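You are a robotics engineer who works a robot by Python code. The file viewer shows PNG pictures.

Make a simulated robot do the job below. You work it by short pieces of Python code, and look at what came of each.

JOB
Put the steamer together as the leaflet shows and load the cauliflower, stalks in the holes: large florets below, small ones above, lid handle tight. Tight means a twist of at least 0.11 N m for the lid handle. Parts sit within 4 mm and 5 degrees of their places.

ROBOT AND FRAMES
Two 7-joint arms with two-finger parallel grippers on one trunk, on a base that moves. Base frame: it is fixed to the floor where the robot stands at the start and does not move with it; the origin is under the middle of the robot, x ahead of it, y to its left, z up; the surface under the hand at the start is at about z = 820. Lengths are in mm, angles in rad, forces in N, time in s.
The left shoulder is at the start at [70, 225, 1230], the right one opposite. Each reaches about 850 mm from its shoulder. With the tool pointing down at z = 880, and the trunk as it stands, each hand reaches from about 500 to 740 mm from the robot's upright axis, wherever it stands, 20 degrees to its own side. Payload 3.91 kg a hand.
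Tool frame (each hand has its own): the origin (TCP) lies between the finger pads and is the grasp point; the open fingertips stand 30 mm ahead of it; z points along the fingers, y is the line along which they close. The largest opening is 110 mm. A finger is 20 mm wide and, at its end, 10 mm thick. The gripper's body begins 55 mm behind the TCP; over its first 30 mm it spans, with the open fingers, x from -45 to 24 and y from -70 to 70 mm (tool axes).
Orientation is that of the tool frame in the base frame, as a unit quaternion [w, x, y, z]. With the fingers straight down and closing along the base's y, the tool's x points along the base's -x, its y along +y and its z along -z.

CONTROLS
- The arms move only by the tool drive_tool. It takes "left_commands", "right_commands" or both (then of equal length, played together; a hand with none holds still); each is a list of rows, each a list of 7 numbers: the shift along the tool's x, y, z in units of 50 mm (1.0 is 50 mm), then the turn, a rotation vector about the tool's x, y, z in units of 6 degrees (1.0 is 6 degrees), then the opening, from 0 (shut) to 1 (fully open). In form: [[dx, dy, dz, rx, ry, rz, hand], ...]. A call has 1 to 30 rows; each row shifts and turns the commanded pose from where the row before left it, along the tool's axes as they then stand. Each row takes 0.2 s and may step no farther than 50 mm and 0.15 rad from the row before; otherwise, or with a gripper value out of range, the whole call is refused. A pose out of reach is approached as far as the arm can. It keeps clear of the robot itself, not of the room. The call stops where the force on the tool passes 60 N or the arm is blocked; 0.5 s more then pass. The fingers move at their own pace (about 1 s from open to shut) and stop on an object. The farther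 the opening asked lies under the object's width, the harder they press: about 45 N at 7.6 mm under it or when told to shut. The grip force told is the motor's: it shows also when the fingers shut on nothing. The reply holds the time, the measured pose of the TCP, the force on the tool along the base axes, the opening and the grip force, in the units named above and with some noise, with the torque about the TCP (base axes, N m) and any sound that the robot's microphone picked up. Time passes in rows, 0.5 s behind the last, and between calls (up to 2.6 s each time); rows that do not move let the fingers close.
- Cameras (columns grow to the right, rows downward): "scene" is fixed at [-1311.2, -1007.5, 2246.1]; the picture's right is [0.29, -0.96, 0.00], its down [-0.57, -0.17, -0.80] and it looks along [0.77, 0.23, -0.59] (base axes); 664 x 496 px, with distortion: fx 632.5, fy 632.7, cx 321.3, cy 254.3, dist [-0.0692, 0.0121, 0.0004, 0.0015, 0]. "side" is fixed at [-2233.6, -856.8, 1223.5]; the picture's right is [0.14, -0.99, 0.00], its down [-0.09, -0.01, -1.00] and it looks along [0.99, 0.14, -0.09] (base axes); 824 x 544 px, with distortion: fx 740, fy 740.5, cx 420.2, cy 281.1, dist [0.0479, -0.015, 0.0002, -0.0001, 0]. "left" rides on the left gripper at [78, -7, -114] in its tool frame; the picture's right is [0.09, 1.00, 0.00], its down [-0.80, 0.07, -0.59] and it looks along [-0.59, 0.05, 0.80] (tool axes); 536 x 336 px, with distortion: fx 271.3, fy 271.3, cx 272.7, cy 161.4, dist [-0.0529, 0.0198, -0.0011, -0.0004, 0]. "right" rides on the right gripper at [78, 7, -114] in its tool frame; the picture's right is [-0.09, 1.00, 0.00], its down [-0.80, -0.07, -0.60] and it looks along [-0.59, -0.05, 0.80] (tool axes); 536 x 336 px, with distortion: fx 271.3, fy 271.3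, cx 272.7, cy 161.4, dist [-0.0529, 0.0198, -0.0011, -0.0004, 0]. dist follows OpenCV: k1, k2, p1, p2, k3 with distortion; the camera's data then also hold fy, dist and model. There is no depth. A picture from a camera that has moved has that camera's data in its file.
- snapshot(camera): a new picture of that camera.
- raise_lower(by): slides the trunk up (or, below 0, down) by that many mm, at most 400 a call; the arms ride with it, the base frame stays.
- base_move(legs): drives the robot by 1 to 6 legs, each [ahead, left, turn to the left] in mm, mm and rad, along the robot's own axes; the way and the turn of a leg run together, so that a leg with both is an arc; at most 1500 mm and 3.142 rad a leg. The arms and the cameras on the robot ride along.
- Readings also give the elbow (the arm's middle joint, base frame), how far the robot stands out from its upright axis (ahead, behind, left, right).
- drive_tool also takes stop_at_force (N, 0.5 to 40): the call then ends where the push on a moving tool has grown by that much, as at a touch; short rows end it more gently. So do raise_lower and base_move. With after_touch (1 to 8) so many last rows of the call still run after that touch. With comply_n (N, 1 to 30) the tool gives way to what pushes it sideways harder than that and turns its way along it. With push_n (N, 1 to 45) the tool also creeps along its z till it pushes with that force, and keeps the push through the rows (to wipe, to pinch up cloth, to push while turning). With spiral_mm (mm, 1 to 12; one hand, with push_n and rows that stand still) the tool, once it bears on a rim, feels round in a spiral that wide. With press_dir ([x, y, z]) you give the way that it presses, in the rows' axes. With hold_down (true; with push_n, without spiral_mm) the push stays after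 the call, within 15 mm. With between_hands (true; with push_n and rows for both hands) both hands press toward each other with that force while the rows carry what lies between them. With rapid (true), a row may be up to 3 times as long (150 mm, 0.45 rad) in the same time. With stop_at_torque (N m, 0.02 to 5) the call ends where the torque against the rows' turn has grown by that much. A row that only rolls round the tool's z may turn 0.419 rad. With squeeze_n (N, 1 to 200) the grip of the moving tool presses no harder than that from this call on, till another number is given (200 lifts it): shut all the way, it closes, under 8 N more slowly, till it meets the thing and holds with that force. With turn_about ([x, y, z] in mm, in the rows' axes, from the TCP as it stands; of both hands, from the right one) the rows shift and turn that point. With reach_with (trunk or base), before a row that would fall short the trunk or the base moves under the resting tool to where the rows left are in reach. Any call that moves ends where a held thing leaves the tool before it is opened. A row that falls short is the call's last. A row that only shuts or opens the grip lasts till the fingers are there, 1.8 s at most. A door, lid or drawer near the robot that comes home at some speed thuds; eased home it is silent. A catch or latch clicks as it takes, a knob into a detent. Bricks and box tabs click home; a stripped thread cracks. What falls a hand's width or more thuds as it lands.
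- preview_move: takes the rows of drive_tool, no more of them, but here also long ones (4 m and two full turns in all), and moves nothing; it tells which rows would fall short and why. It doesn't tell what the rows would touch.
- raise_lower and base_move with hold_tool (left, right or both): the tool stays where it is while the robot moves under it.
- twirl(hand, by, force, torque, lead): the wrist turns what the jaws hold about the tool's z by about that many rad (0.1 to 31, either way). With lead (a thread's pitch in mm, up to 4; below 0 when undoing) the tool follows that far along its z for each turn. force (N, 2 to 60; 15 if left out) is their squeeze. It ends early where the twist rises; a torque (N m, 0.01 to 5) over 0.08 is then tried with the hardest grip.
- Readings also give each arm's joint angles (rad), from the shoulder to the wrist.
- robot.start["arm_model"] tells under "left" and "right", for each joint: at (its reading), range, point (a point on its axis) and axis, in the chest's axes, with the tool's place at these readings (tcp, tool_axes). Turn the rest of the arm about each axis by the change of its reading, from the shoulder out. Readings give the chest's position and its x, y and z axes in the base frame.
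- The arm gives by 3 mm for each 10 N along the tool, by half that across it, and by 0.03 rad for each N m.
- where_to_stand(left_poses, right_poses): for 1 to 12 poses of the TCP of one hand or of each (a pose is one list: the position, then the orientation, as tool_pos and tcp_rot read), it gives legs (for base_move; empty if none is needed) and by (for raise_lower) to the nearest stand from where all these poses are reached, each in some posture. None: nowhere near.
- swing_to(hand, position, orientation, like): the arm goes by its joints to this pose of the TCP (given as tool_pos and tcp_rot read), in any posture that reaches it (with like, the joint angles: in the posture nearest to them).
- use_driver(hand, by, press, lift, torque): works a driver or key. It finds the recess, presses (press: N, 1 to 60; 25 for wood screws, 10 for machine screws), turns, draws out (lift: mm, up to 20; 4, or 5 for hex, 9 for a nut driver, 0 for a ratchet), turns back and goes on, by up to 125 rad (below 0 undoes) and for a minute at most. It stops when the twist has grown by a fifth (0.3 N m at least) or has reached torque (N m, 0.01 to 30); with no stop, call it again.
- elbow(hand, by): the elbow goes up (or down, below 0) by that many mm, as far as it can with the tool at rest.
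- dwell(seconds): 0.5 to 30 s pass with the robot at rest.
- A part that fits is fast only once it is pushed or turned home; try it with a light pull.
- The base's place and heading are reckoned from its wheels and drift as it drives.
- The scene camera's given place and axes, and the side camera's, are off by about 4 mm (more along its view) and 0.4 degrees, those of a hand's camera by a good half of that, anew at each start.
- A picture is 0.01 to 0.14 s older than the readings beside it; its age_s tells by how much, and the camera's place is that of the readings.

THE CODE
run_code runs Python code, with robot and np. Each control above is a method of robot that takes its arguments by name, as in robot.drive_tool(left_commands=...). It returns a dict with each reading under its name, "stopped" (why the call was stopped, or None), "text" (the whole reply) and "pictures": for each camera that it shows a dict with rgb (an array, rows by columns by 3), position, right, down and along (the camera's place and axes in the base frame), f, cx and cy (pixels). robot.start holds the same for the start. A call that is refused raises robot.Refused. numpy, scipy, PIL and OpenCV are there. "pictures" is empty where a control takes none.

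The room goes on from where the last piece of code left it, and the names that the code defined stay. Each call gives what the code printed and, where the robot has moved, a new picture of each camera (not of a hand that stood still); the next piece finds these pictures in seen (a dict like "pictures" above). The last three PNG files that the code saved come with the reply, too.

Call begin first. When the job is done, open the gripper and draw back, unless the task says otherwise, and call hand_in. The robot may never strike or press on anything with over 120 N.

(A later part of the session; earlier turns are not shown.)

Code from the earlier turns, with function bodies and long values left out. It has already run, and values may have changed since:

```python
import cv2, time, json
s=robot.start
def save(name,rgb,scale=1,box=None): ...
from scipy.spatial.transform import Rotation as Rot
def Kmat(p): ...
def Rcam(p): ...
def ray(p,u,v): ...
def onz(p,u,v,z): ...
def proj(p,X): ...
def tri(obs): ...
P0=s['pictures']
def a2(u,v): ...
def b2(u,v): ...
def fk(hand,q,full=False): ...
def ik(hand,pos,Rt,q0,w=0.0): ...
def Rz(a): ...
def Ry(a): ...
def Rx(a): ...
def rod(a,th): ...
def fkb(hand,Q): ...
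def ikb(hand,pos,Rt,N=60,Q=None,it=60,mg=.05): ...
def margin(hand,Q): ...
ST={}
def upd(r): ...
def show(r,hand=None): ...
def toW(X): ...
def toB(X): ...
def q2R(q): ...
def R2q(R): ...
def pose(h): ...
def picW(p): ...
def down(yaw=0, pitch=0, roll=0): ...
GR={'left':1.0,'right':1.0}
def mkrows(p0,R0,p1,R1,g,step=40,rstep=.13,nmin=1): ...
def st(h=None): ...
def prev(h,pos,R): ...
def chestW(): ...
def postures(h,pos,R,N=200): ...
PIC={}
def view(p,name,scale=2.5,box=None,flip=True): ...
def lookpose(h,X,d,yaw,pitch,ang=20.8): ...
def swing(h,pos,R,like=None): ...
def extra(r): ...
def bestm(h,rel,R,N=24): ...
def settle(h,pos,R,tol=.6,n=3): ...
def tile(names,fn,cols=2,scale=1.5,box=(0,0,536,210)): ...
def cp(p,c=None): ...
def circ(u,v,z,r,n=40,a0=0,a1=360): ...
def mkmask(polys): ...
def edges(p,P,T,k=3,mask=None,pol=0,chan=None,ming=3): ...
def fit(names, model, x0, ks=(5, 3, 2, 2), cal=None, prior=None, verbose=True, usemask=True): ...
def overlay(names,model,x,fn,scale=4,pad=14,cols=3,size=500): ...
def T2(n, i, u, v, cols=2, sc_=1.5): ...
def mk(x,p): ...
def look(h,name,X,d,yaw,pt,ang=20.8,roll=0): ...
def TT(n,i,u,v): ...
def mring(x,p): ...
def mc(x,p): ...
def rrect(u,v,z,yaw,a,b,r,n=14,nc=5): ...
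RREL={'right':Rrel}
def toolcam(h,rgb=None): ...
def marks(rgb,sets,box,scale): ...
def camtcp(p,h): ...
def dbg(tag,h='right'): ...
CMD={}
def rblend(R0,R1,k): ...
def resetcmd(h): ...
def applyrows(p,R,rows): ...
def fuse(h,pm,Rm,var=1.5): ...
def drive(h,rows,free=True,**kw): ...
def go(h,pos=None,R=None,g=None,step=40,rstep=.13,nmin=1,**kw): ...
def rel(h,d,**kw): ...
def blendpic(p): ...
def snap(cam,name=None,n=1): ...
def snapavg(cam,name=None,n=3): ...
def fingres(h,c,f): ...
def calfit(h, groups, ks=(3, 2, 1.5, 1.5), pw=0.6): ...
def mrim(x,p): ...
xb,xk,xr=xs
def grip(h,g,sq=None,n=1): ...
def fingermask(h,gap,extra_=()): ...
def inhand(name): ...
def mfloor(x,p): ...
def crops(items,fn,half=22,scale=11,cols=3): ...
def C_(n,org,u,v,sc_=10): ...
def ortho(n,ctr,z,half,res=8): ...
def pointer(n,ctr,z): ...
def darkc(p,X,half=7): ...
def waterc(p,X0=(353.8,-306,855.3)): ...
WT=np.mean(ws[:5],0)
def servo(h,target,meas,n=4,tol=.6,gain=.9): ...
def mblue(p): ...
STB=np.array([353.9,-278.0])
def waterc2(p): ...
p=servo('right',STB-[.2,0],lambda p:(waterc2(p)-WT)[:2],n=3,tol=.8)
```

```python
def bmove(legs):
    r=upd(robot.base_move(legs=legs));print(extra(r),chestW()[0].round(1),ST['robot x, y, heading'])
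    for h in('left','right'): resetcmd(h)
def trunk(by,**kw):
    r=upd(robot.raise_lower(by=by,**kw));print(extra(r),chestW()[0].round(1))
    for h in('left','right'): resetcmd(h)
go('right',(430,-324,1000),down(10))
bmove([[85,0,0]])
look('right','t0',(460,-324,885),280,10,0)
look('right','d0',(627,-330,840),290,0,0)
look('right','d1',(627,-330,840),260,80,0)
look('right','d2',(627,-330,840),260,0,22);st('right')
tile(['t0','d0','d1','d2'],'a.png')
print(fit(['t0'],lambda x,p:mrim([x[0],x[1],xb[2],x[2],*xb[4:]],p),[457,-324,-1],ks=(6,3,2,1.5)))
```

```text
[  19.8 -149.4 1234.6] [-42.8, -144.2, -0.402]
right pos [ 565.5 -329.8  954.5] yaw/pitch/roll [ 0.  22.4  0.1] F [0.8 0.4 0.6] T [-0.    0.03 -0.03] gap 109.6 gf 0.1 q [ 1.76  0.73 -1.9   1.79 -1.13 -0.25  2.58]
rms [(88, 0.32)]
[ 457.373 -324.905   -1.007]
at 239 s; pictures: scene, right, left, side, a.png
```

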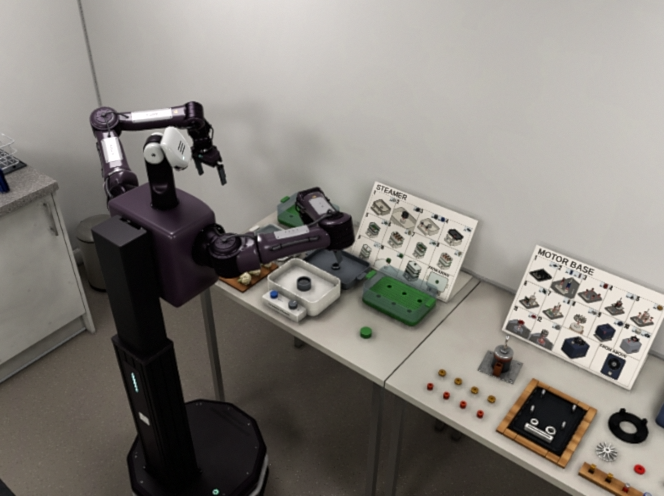

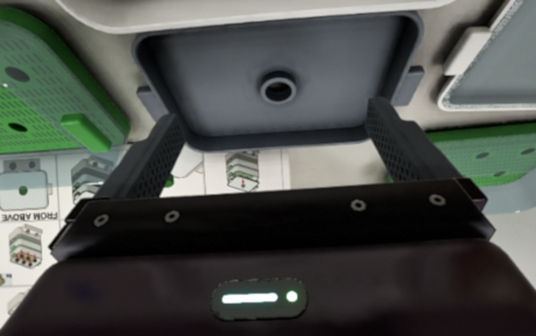

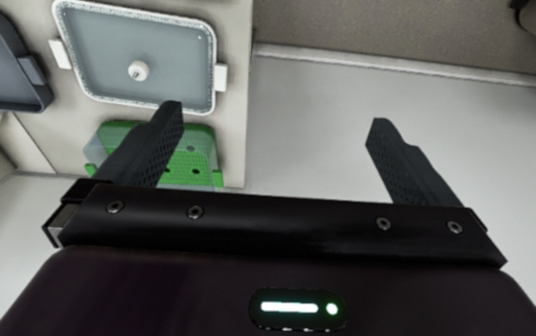

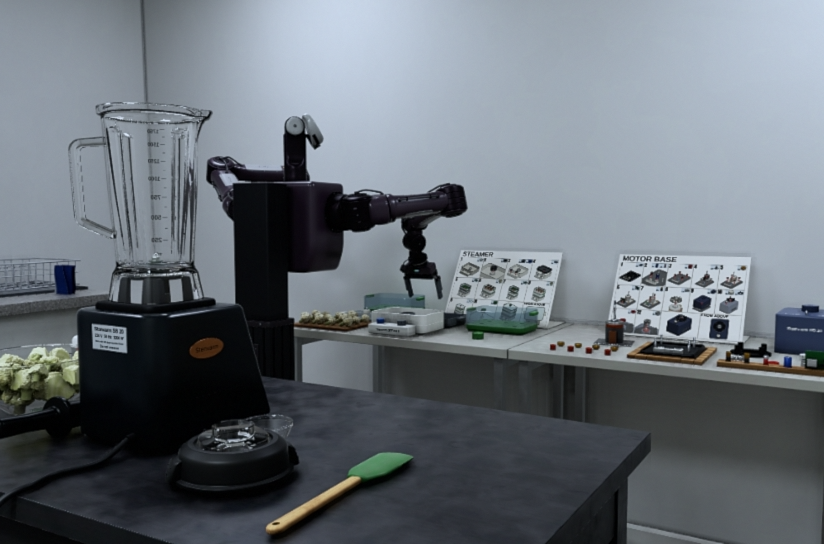

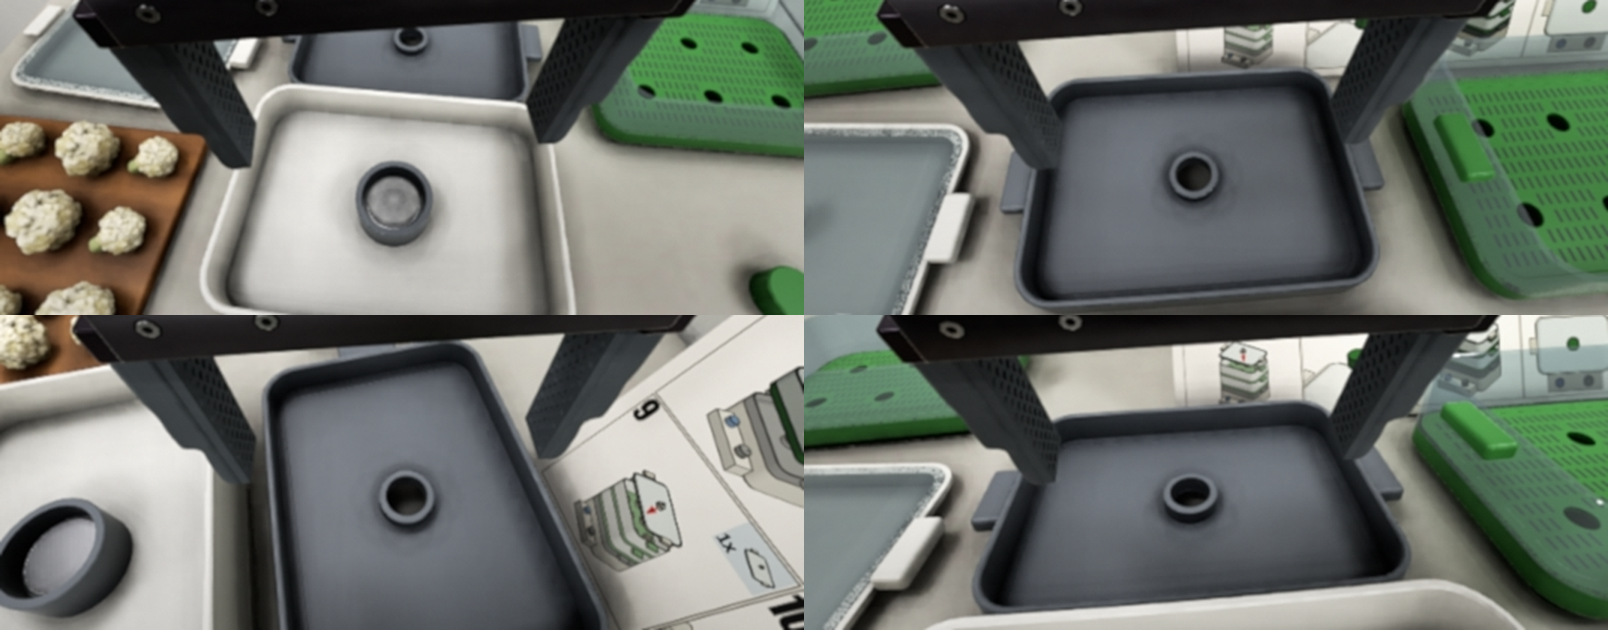

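```python
xb[:2]=[457.4,-324.9]
ch=tri([TT('d0',1,1194,175),TT('d1',2,407,497),TT('d2',3,1190,493),TT('t0',0,409,37)]);print(ch)
dv=['d0','d1','d2']
xc=fit(dv+['t0'],mring,[*ch[0],16,11.5],ks=(2,1.5,1.5));print(xc)
print(tri([TT('d0',1,1062,88),TT('d1',2,462,347)]),tri([TT('d0',1,1023,297),TT('d1',2,273,385),TT('d2',3,985,604)]))
def mtray(x,p): return [(*rrect(x[0],x[1],x[2],x[3],x[4],x[5],x[6]),{}),(*rrect(x[0],x[1],x[2],x[3],x[4]-x[7],x[5]-x[7],x[6]-x[7]),{'pol':-1})]
xd=fit(dv,mtray,[xc[0],xc[1],852,0,80,110,25,4],ks=(5,3,2,1.5),prior=[3,3,10,3,.5,.5,1,.5]);print(xd)
overlay(dv,lambda x,p:mtray(x,p)+mring(xc,p),xd,'a.png',size=750,cols=2)
crops([('d2',xc[:3])],'b.png',half=35,scale=10,cols=1)
```

```text
(array([ 636.855, -327.041,  842.673]), [0.9, 0.5, 0.0, 1.2])
rms [(80, 0.25), (80, 0.36), (76, 0.3), (45, 0.51)]
[ 636.692 -327.347  843.668   16.677   12.424]
(array([ 706.324, -232.981,  859.039]), [0.1, 0.1]) (array([ 566.718, -225.627,  851.529]), [1.7, 0.9, 1.1])
rms [(122, 0.37), (92, 0.29), (116, 0.47)]
[ 636.516 -327.396  855.655   -0.846   75.638  105.431   21.383    0.032]
d2 origin 243 56
at 239 s; pictures: a.png, b.png
```

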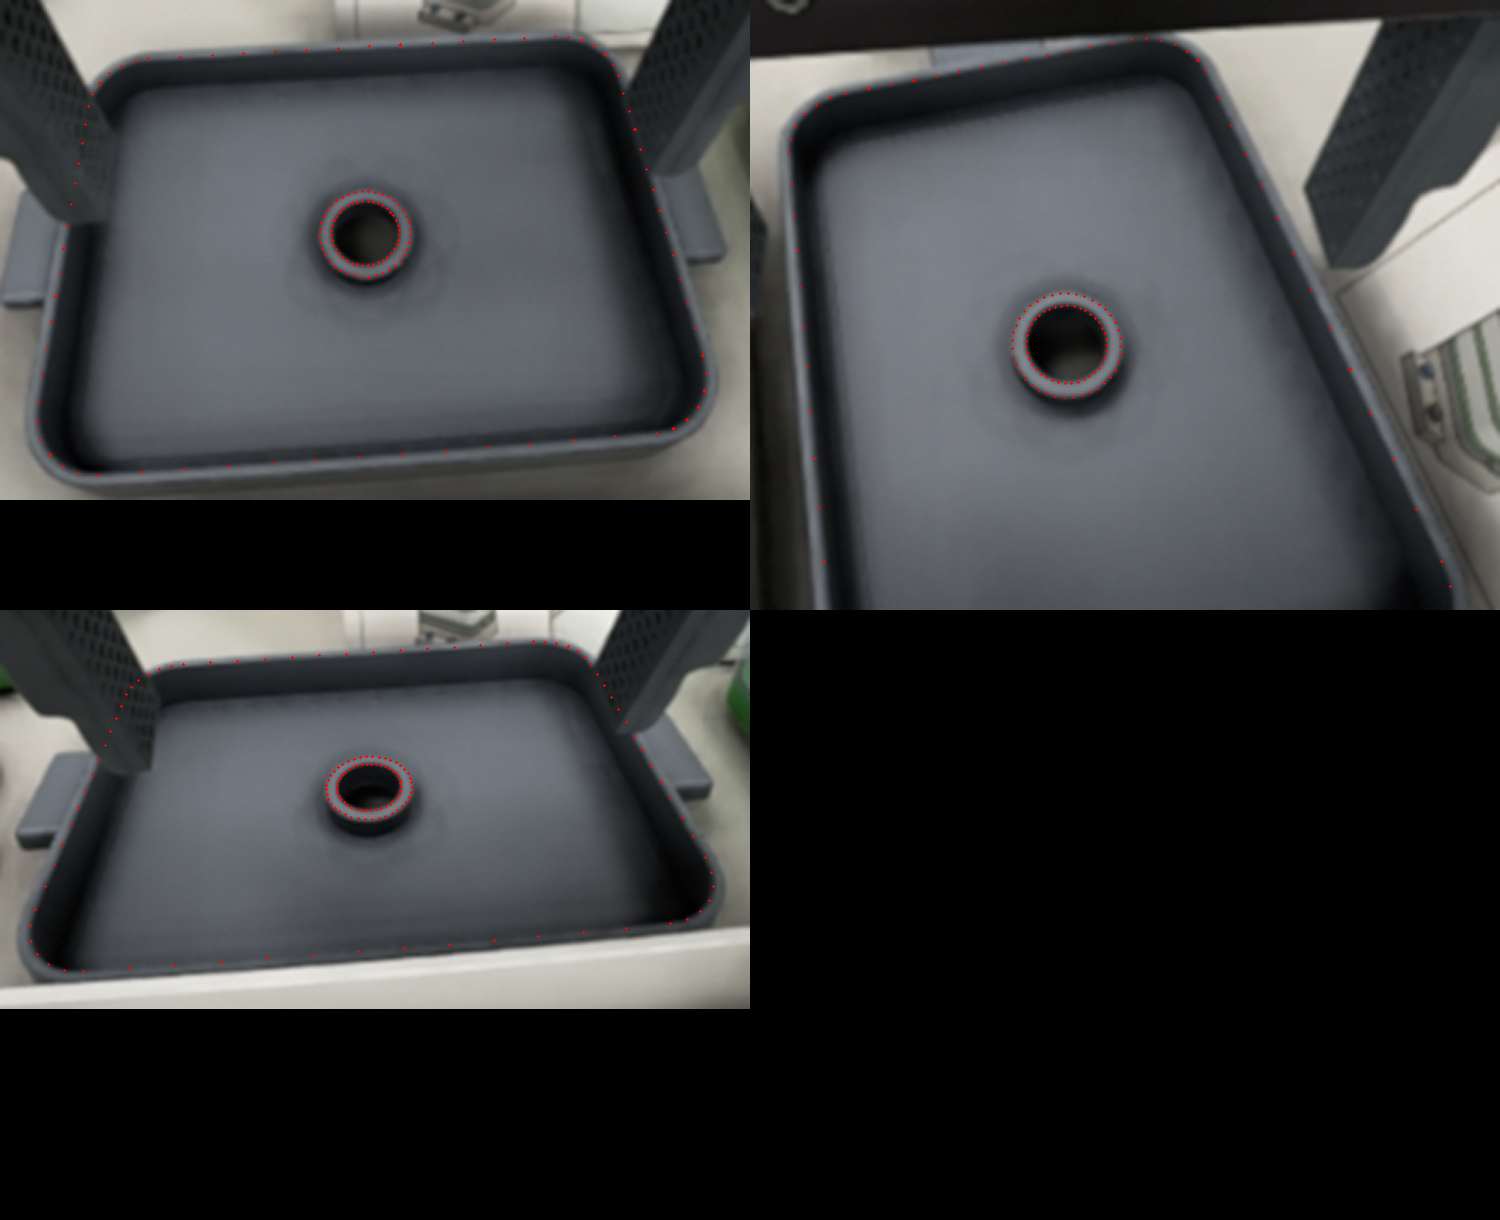

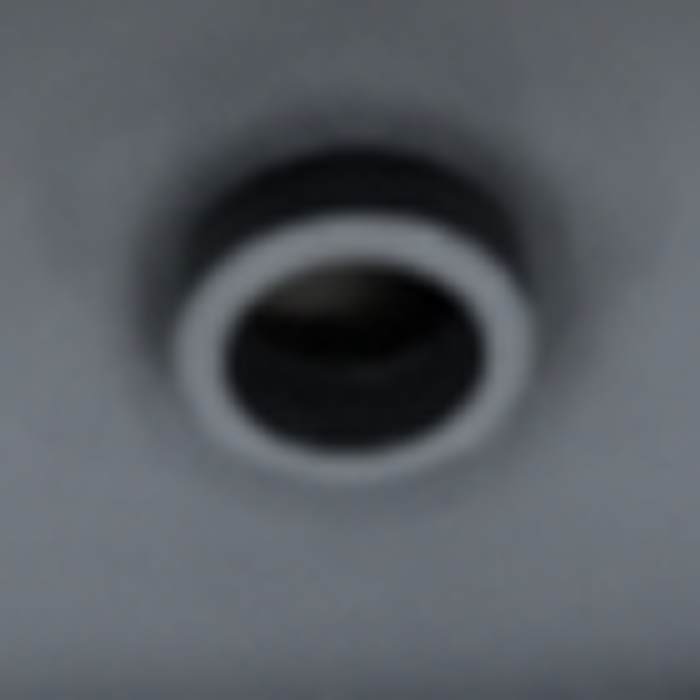

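```python
go('right',(636.6,-327.4,930),down(0),g=.5)
go('right',(636.6,-327.4,880),down(0),step=20)
def mcol(p):
    p['mask']=fingermask('right',p['gap']);return fit(['_s'],lambda x,p:mring([x[0],x[1],*xc[2:]],p),xc[:2],ks=(2,1.5),verbose=False)-xc[:2]
servo('right',xc[:2],mcol,n=3,tol=1.0,gain=.6)
rel('right',(0,0,-22),step=1.5,stop_at_force=3);st('right')
rel('right',(0,0,1),free=False)
grip('right',0,45);upd(robot.dwell(seconds=.6));st('right')
p=snap('right','dg',2);print(p['tool'][0]);view(p,'a.png',5,(180,50,370,200))
```

```text
tool [ 637.1 -326.9  880.8] by mark [ 636.7 -326.5] err [-0.  -0.9]
  >> stopped in row 15 (right hand): the force on the tool changed by as much as was asked; the commanded pose now lies on the row's line, as far along as the tool got
right pos [ 635.3 -328.4  863. ] yaw/pitch/roll [ 0.4  0.2 -0.1] F [ 0.3 -0.1  0.1] T [-0.    0.03 -0.03] gap 54.8 gf 0.1 q [ 1.57  0.24 -2.05  0.85 -1.19  0.31  2.23]
right pos [ 635.3 -327.9  864.7] yaw/pitch/roll [ 0.4  0.1 -0.1] F [0.6 0.2 0.6] T [ 0.05 -0.04  0.05] gap 33.0 gf 45.3 q [ 1.57  0.24 -2.05  0.85 -1.19  0.31  2.23]
[ 636.048 -328.364  864.073]
at 247 s; pictures: scene, right, side, a.png
```

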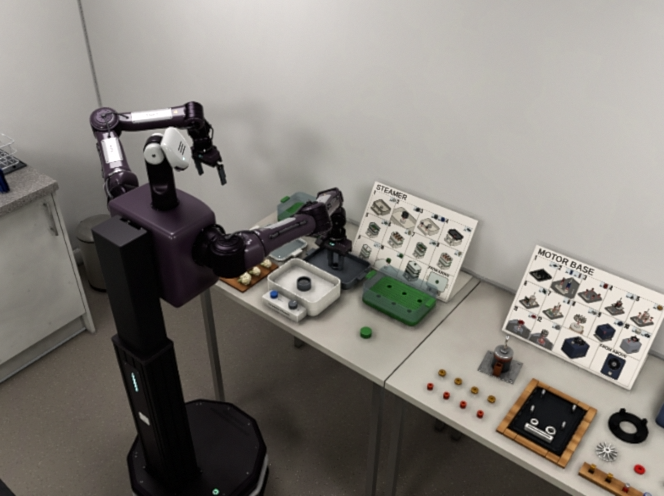

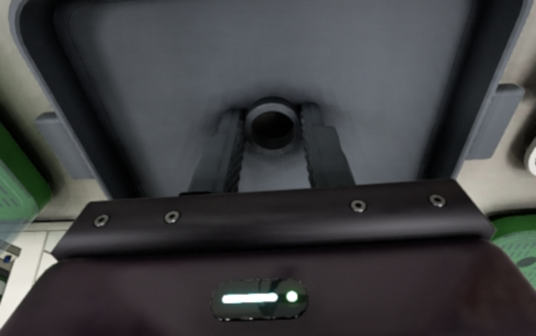

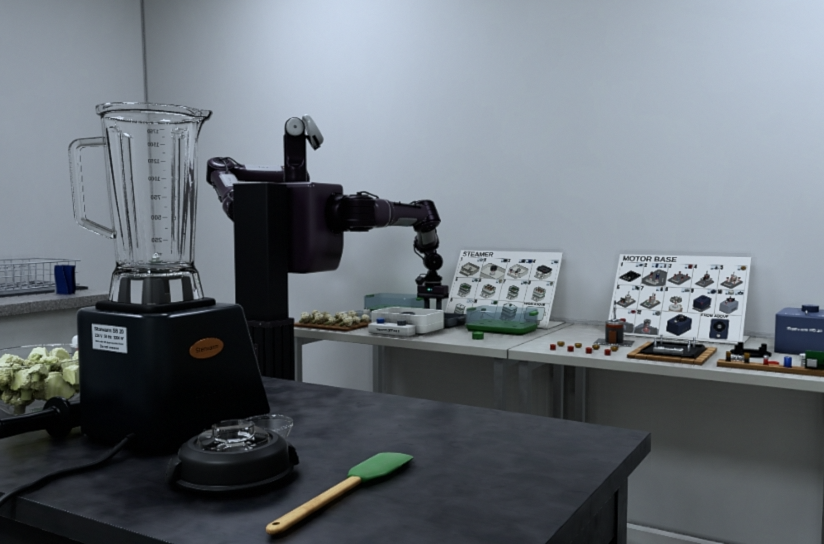

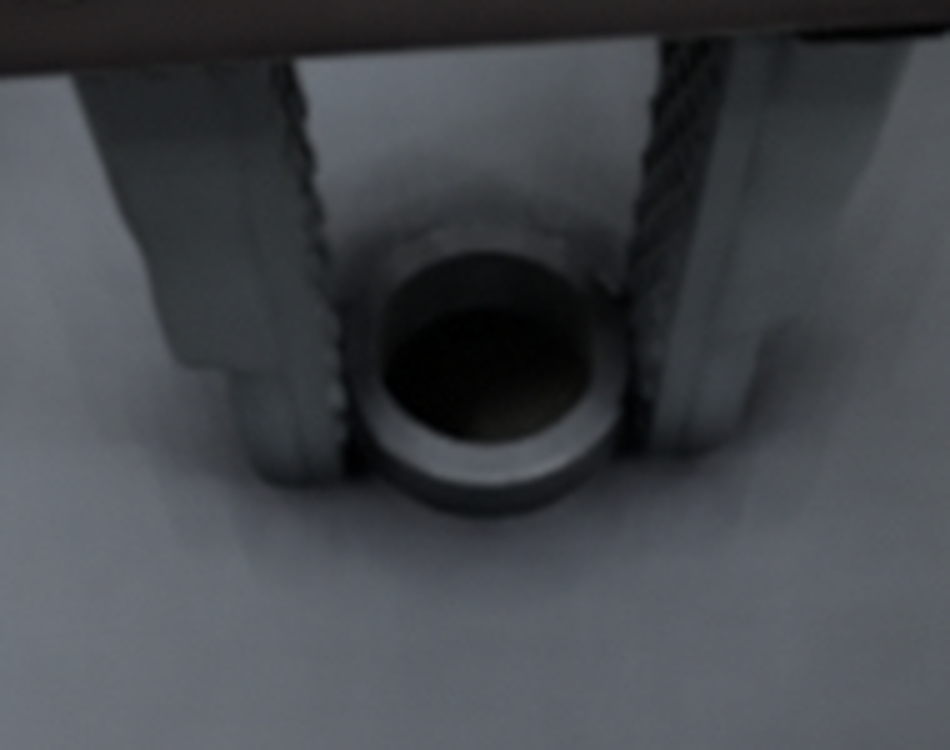

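```python
rel('right',(-1,0,20),step=4);upd(robot.dwell(seconds=.8));st('right')
go('right',(630,-327.4,960),down(0),step=12)
p=snap('right','dg2',2)
def mtrayh(x,p):
    R=Rx(np.radians(x[4]))@Ry(np.radians(x[5]));o=np.array([x[0],x[1],x[2]-12]);out=[]
    P,T=rrect(0,0,12,x[3],75.6,105.4,21.4);out.append((P@R.T+o,T@R.T,{'pol':-1}))
    P,T=circ(0,0,0,12.4);out.append((P@R.T+o,T@R.T,{'pol':-1}))
    return out
for n in('dg','dg2'):
    nh=inhand(n);xi=fit([nh],mtrayh,[0.5,0.5,-8.5,-1,0,0],ks=(4,2,1.5),prior=[3,3,.3,3,3,3]);print(xi)
overlay([nh],mtrayh,xi,'a.png',size=900)
```

```text
right pos [ 635.2 -328.8  884.1] yaw/pitch/roll [ 0.4  0.2 -0.2] F [ 0.2  0.1 -0.3] T [-0.03  0.01 -0.03] gap 33.0 gf 45.0 q [ 1.61  0.26 -2.03  0.9  -1.23  0.3   2.23]
rms [(62, 0.49)]
[ 1.728 -0.055 -8.14  -1.904 -0.364 -0.832]
rms [(35, 0.4)]
[ 2.244  0.047 -8.357 -1.735 -0.363 -0.365]
at 252 s; pictures: scene, right, side, a.png
```

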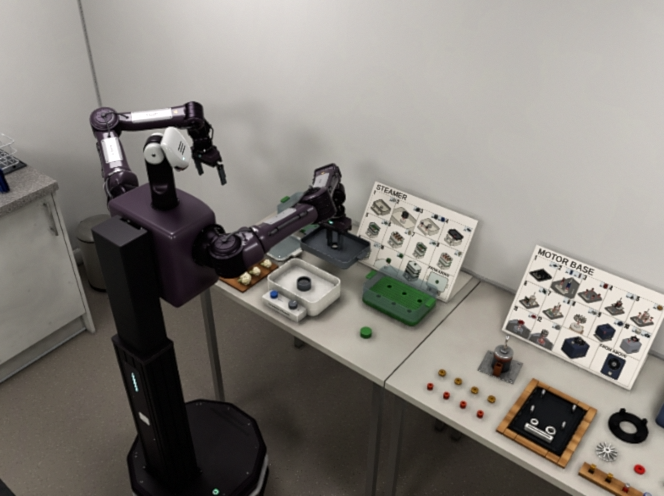

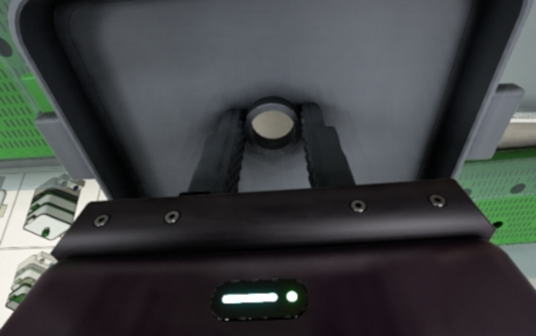

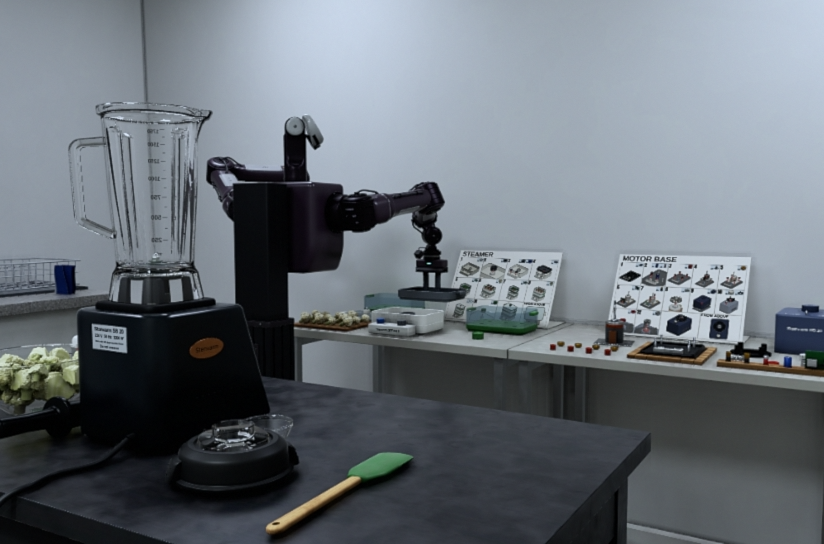

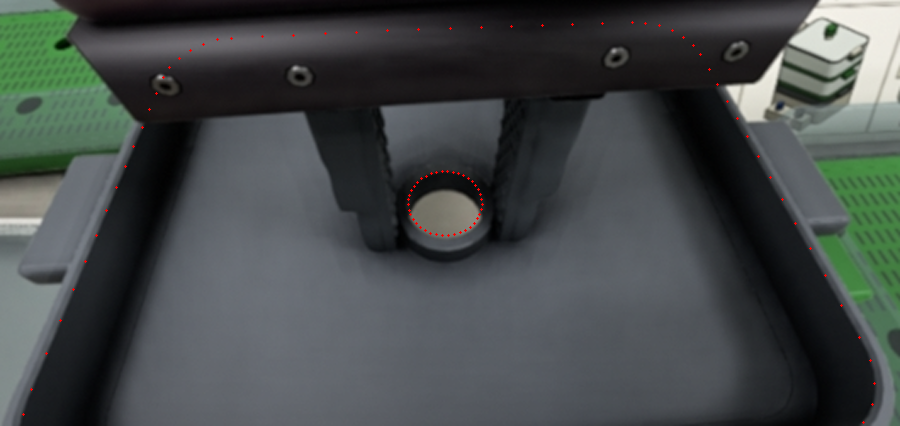

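```python
def posest(h):
    return snap(h)['tool']
def fine(h,pos,R,n=3,tol=.9,gain=.6):
    pos=np.array(pos,float)
    for i in range(n):
        t,Rm=posest(h);e=pos-t;er=Rot.from_matrix(R@Rm.T).as_rotvec()
        print('  fine',t.round(1),'err',e.round(1),np.degrees(er).round(2))
        if (np.linalg.norm(e[:2])<tol and np.linalg.norm(er)<.005) or i==n-1: break
        go(h,CMD[h][0]+e*[gain,gain,0],Rot.from_rotvec(er*gain).as_matrix()@CMD[h][1])
TP=np.array([457.4-1.6,-324.9])
go('right',(*TP,960),down(.7),step=20)
go('right',(*TP,940),down(.7),step=6,stop_at_force=4)
fine('right',(*TP,940),down(.7));st('right')
rel('right',(0,0,-22),step=1,stop_at_force=5);st('right')
upd(robot.dwell(seconds=.6));st('right')
```

```text
fine [ 456.3 -324.2  938.8] err [-0.5 -0.7  1.2] [-0.17 -0.07  0.1 ]
  fine [ 456.1 -324.1  938.9] err [-0.3 -0.8  1.1] [-0.24 -0.04  0.1 ]
right pos [ 455.5 -323.9  939. ] yaw/pitch/roll [ 0.6 -0.   0.2] F [-0.1 -0.  -1.3] T [-0.02 -0.03  0.  ] gap 33.0 gf 45.1 q [ 1.86  0.71 -2.01  1.92 -1.26  0.12  2.73]
  >> stopped in row 17 (right hand): the force on the tool changed by as much as was asked; the commanded pose now lies on the row's line, as far along as the tool got
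right pos [ 455.  -325.3  923.5] yaw/pitch/roll [ 0.3 -0.   0.2] F [ 0.4  0.7 -1.8] T [-0.    0.01 -0.01] gap 33.0 gf 44.6 q [ 1.82  0.7  -2.02  1.92 -1.24  0.09  2.73]
right pos [ 454.8 -325.2  923.7] yaw/pitch/roll [0.4 0.3 0.2] F [ 2.7  0.5 -1.3] T [-0.03 -0.07 -0.01] gap 33.0 gf 45.1 q [ 1.83  0.71 -2.02  1.92 -1.24  0.08  2.73]
at 260 s; pictures: scene, right, side
```

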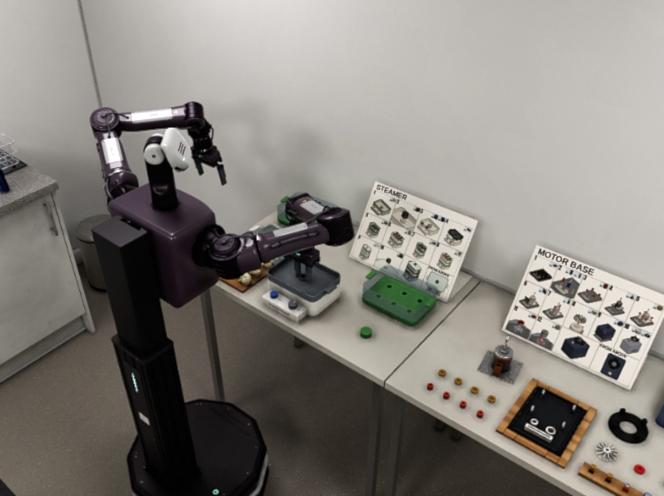

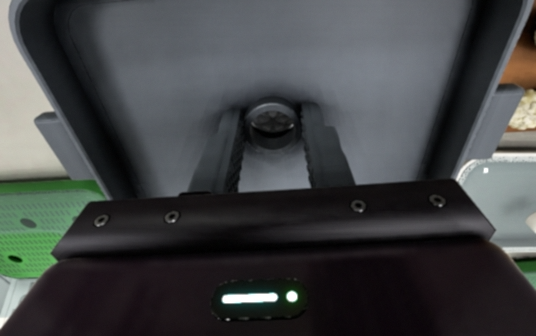

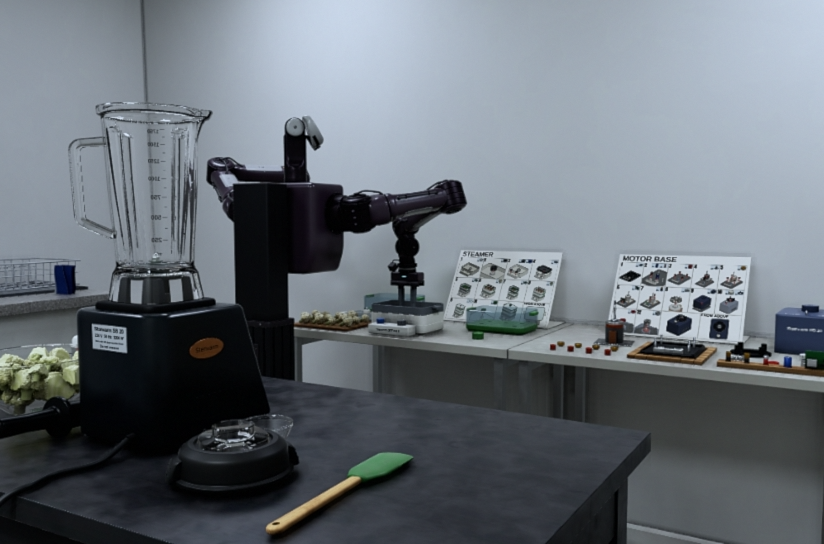

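```python
def press(h,F,n=10):
    r=drive(h,[[0]*6+[GR[h]]]*n,push_n=F);st(h)
    CMD[h][0]=CMD[h][0]+CMD[h][1][:,2]*F*.42
    go(h,CMD[h][0]-CMD[h][1][:,2]*F*.42,free=False);upd(robot.dwell(seconds=.5));st(h);resetcmd(h)
press('right',18)
grip('right',.5);rel('right',(0,0,60),step=15);grip('right',1.0)
look('right','e0',(457,-325,905),290,10,0)
look('right','e1',(457,-325,905),280,95,0)
look('right','e2',(440,-400,890),260,70,30)
def mtr(x,p):
    R=Rx(np.radians(x[4]))@Ry(np.radians(x[5]));o=np.array([x[0],x[1],x[2]-12]);out=[]
    P,T=rrect(0,0,12,x[3],75.6,105.4,21.4);out.append((P@R.T+o,T@R.T,{'pol':-1}))
    P,T=circ(0,0,0,12.4);out.append((P@R.T+o,T@R.T,{'pol':-1}))
    return out
xt=fit(['e0','e1','e2'],mtr,[457.3,-325,915.3,-1,0,0],ks=(4,2,1.5));print(xt)
tile(['e0','e1','e2'],'a.png')
```

```text
right pos [ 454.7 -325.   923.1] yaw/pitch/roll [ 0.4  0.4 -0. ] F [ 0.3 -3.2 17.3] T [-0.07  0.04 -0.24] gap 33.0 gf 44.5 q [ 1.82  0.7  -2.02  1.91 -1.24  0.08  2.73]
right pos [ 454.6 -325.1  923.5] yaw/pitch/roll [ 0.4  0.5 -0.1] F [ 3.5  0.1 -1.3] T [-0.04 -0.09 -0.02] gap 33.0 gf 44.5 q [ 1.82  0.71 -2.01  1.92 -1.24  0.07  2.74]
rms [(90, 0.64), (80, 0.58), (108, 0.42)]
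[ 456.796 -325.2    916.096   -0.94    -0.178   -0.325]
at 274 s; pictures: scene, right, side, a.png
```

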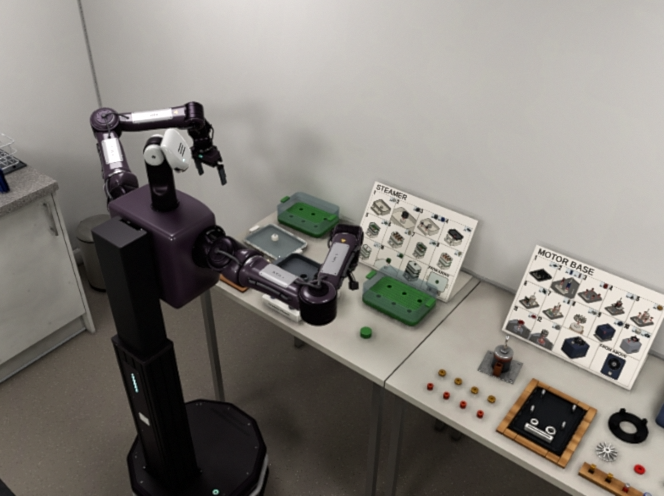

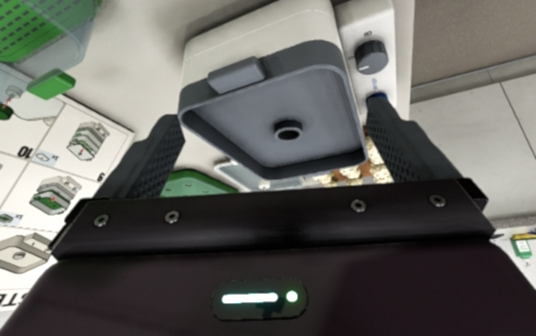

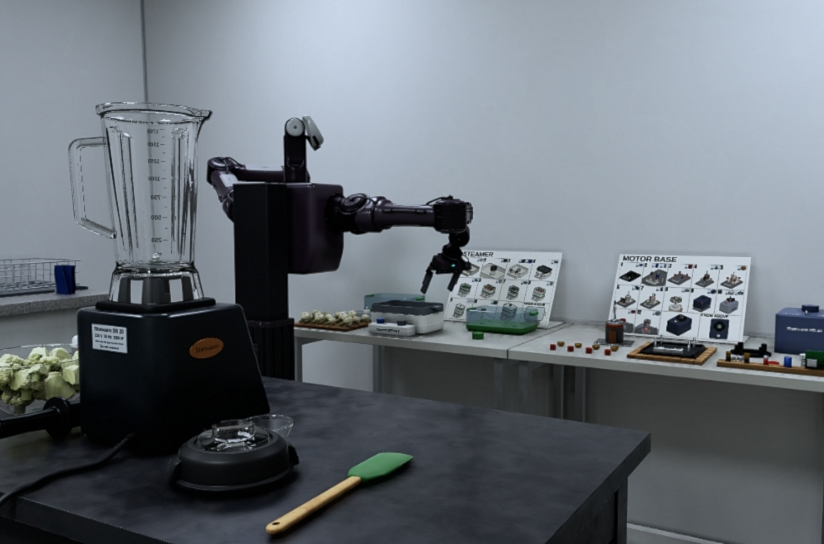

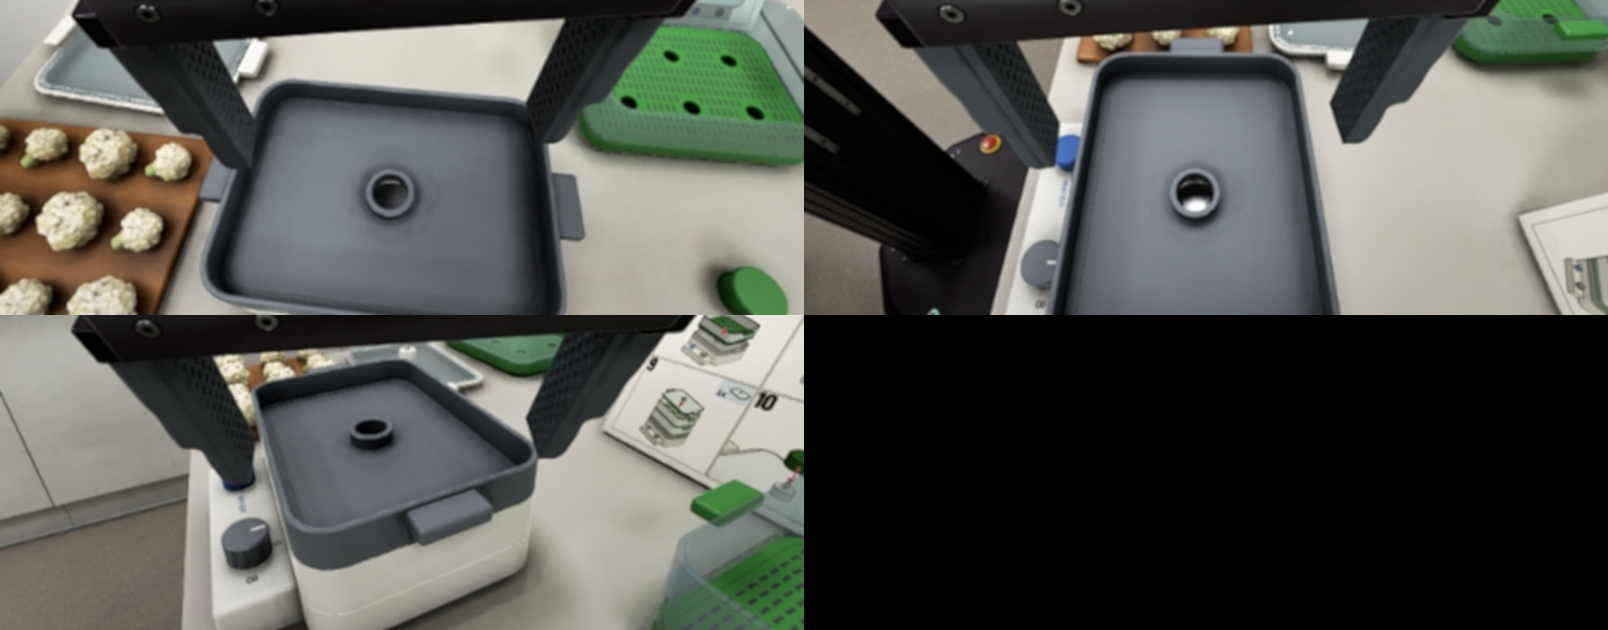

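```python
go('right',(520,-560,1020),down(30,5))
look('right','br0',(625,-610,850),320,0,0)
look('right','br1',(625,-610,850),290,-10,20)
look('right','br2',(615,-640,850),310,90,0);st('right')
go('right',(520,-600,1030),down(60,0))
resetcmd('left')
Rl=P0['left'];tl,Rtl=np.array(s['left_tool_pos']),q2R(s['left_tcp_rot']);print(Rtl.T@Rcam(Rl))
RREL['left']=np.diag([1,-1,1.])@RREL['right']@np.diag([-1,1,1.]);print(RREL['left'])
look('left','bl0',(813,-40,850),330,0,20)
look('left','bl1',(813,-40,850),300,-25,25);st('left')
tile(['br0','br1','br2','bl0','bl1'],'a.png')
```

```text
>> right hand out of reach, approached as far as the arm can: row 14 (row 14: joint 3 at its end (1 is at the shoulder); short by 9.0 mm and 0.122 rad)
br2 short [-4.  5. -4.]
right pos [ 611.  -667.1 1021.7] yaw/pitch/roll [83.3  1.  -1. ] F [-0.3 -0.1  0. ] T [ 0.01 -0.04 -0.01] gap 110.0 gf 0.1 q [ 1.78  0.5  -2.54  0.34 -1.42  0.89 -0.08]
[[ 0.089 -0.8   -0.593]
 [ 0.996  0.072  0.053]
 [-0.    -0.595  0.804]]
[[ 0.088 -0.801 -0.593]
 [ 0.996  0.07   0.053]
 [-0.001 -0.595  0.804]]
left pos [723.8   2.7 989.2] yaw/pitch/roll [-25.   25.2   0.1] F [-0.2 -0.1  0.1] T [0.01 0.04 0.  ] gap 110.0 gf 0.0 q [ 1.87  0.4  -2.18  1.13 -0.8   0.29  2.03]
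at 288 s; pictures: scene, right, left, side, a.png
```

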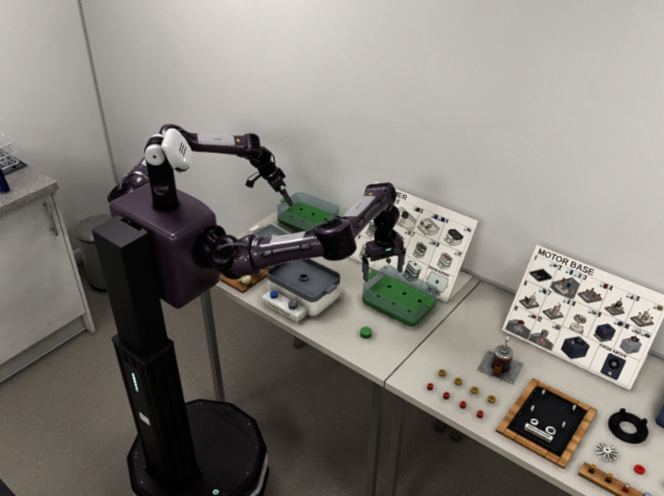

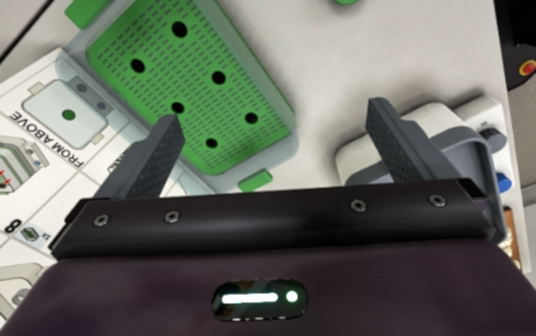

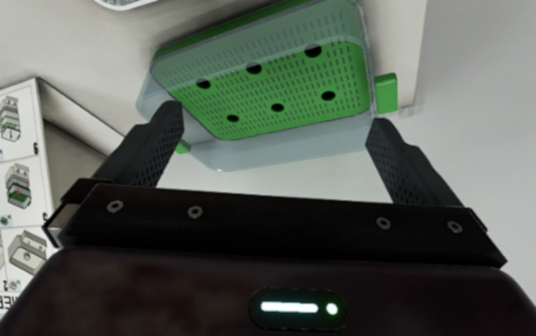

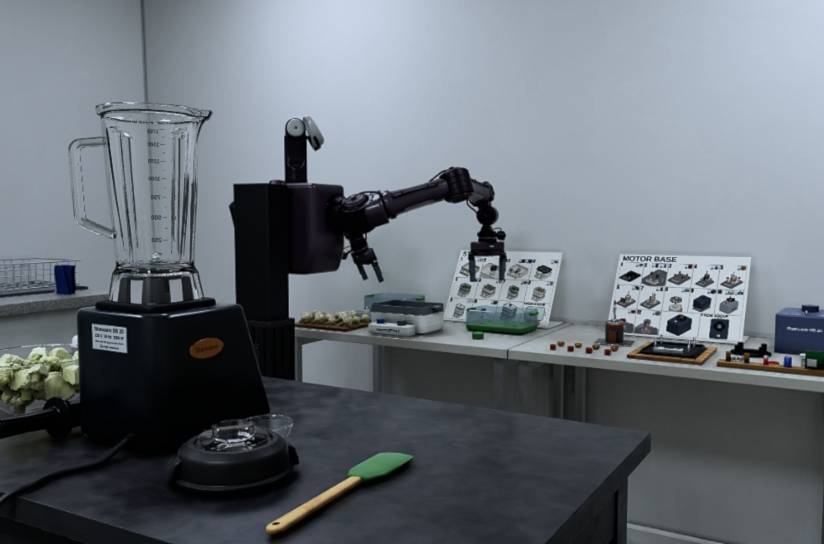

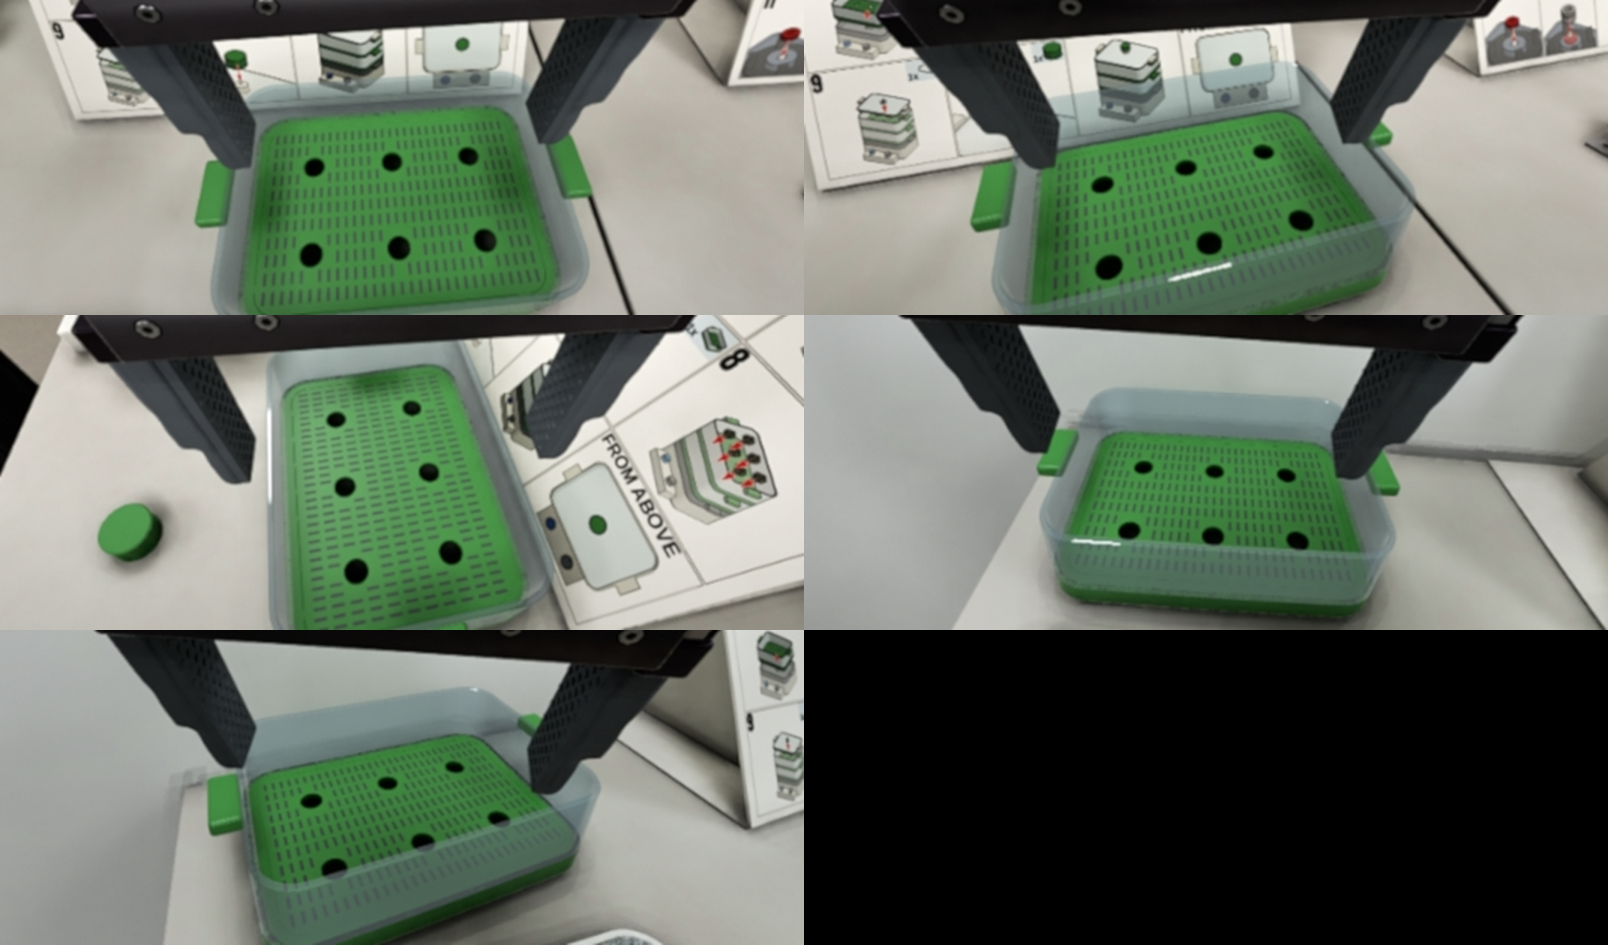

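```python
hR=tri([TT('br0',0,392,162),TT('br1',1,1186,168),TT('br2',2,429,472)]);hR2=tri([TT('br0',0,399,248),TT('br1',1,1209,243),TT('br2',2,345,487)]);print(hR,hR2,tri([TT('br0',0,311,255),TT('br1',1,1109,267),TT('br2',2,336,420)]))
hL=tri([TT('bl0',3,1214,471),TT('bl1',4,387,783)]);hL2=tri([TT('bl0',3,1213,536),TT('bl1',4,423,843)]);print(hL,hL2)
def holes(x,du=35,dv=62):
    R=Rz(np.radians(x[3]));return np.array([R@[a*du,b*dv,0]+x[:3] for a in(-1,1) for b in(-1,0,1)])
def mholes(x,p): return [(*circ(*c,x[6],20),{'pol':-1}) for c in holes(x[:4],x[4],x[5])]
xR=fit(['br0','br1','br2'],mholes,[*(hR[0]+hR2[0])/2,0,35,62,8],ks=(4,3,2,1.5));print(xR)
xL=fit(['bl0','bl1'],mholes,[*(hL[0]+hL2[0])/2,0,35,62,8],ks=(4,3,2,1.5));print(xL)
def mbrim(x0):
    def m(x,p):
        P,T=rrect(x0[0],x0[1],x[0],x0[3],x[1],x[2],25);return [(P,T,{})]
    return m
for nm,ns,x0 in(('R',['br0','br1','br2'],xR),('L',['bl0','bl1'],xL)):
    print(nm,'handle',tri([TT('br0',0,196,222),TT('br1',1,971,222)]) if nm=='R' else tri([TT('bl0',3,1038,467),TT('bl1',4,209,826)]))
overlay(['br0','br1','br2'],lambda x,p:mholes(x,p)+mbrim(xR)([900,80,110],p),xR,'a.png',size=750,cols=2)
overlay(['bl0','bl1'],lambda x,p:mholes(x,p)+mbrim(xL)([900,80,110],p),xL,'b.png',size=750,cols=2)
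```

```text
(array([ 653.8  , -611.834,  843.692]), [0.6, 0.4, 0.6]) (array([ 587.915, -611.198,  843.286]), [0.7, 0.3, 0.5]) (array([ 588.477, -548.907,  842.826]), [0.5, 0.2, 0.4])
(array([853.914, -44.361, 845.577]), [0.1, 0.1]) (array([788.315, -47.084, 844.534]), [0.1, 0.1])
rms [(120, 0.42), (120, 0.21), (120, 0.46)]
[ 620.843 -611.55   843.397   -0.48    33.128   62.205    7.843]
rms [(120, 0.16), (120, 0.18)]
[820.937 -46.064 845.268   1.861  32.942  61.983   7.791]
R handle (array([ 602.034, -483.923,  890.612]), [0.5, 0.5])
L handle (array([797.34 ,  80.303, 891.7  ]), [0.1, 0.1])
at 288 s; pictures: a.png, b.png
```

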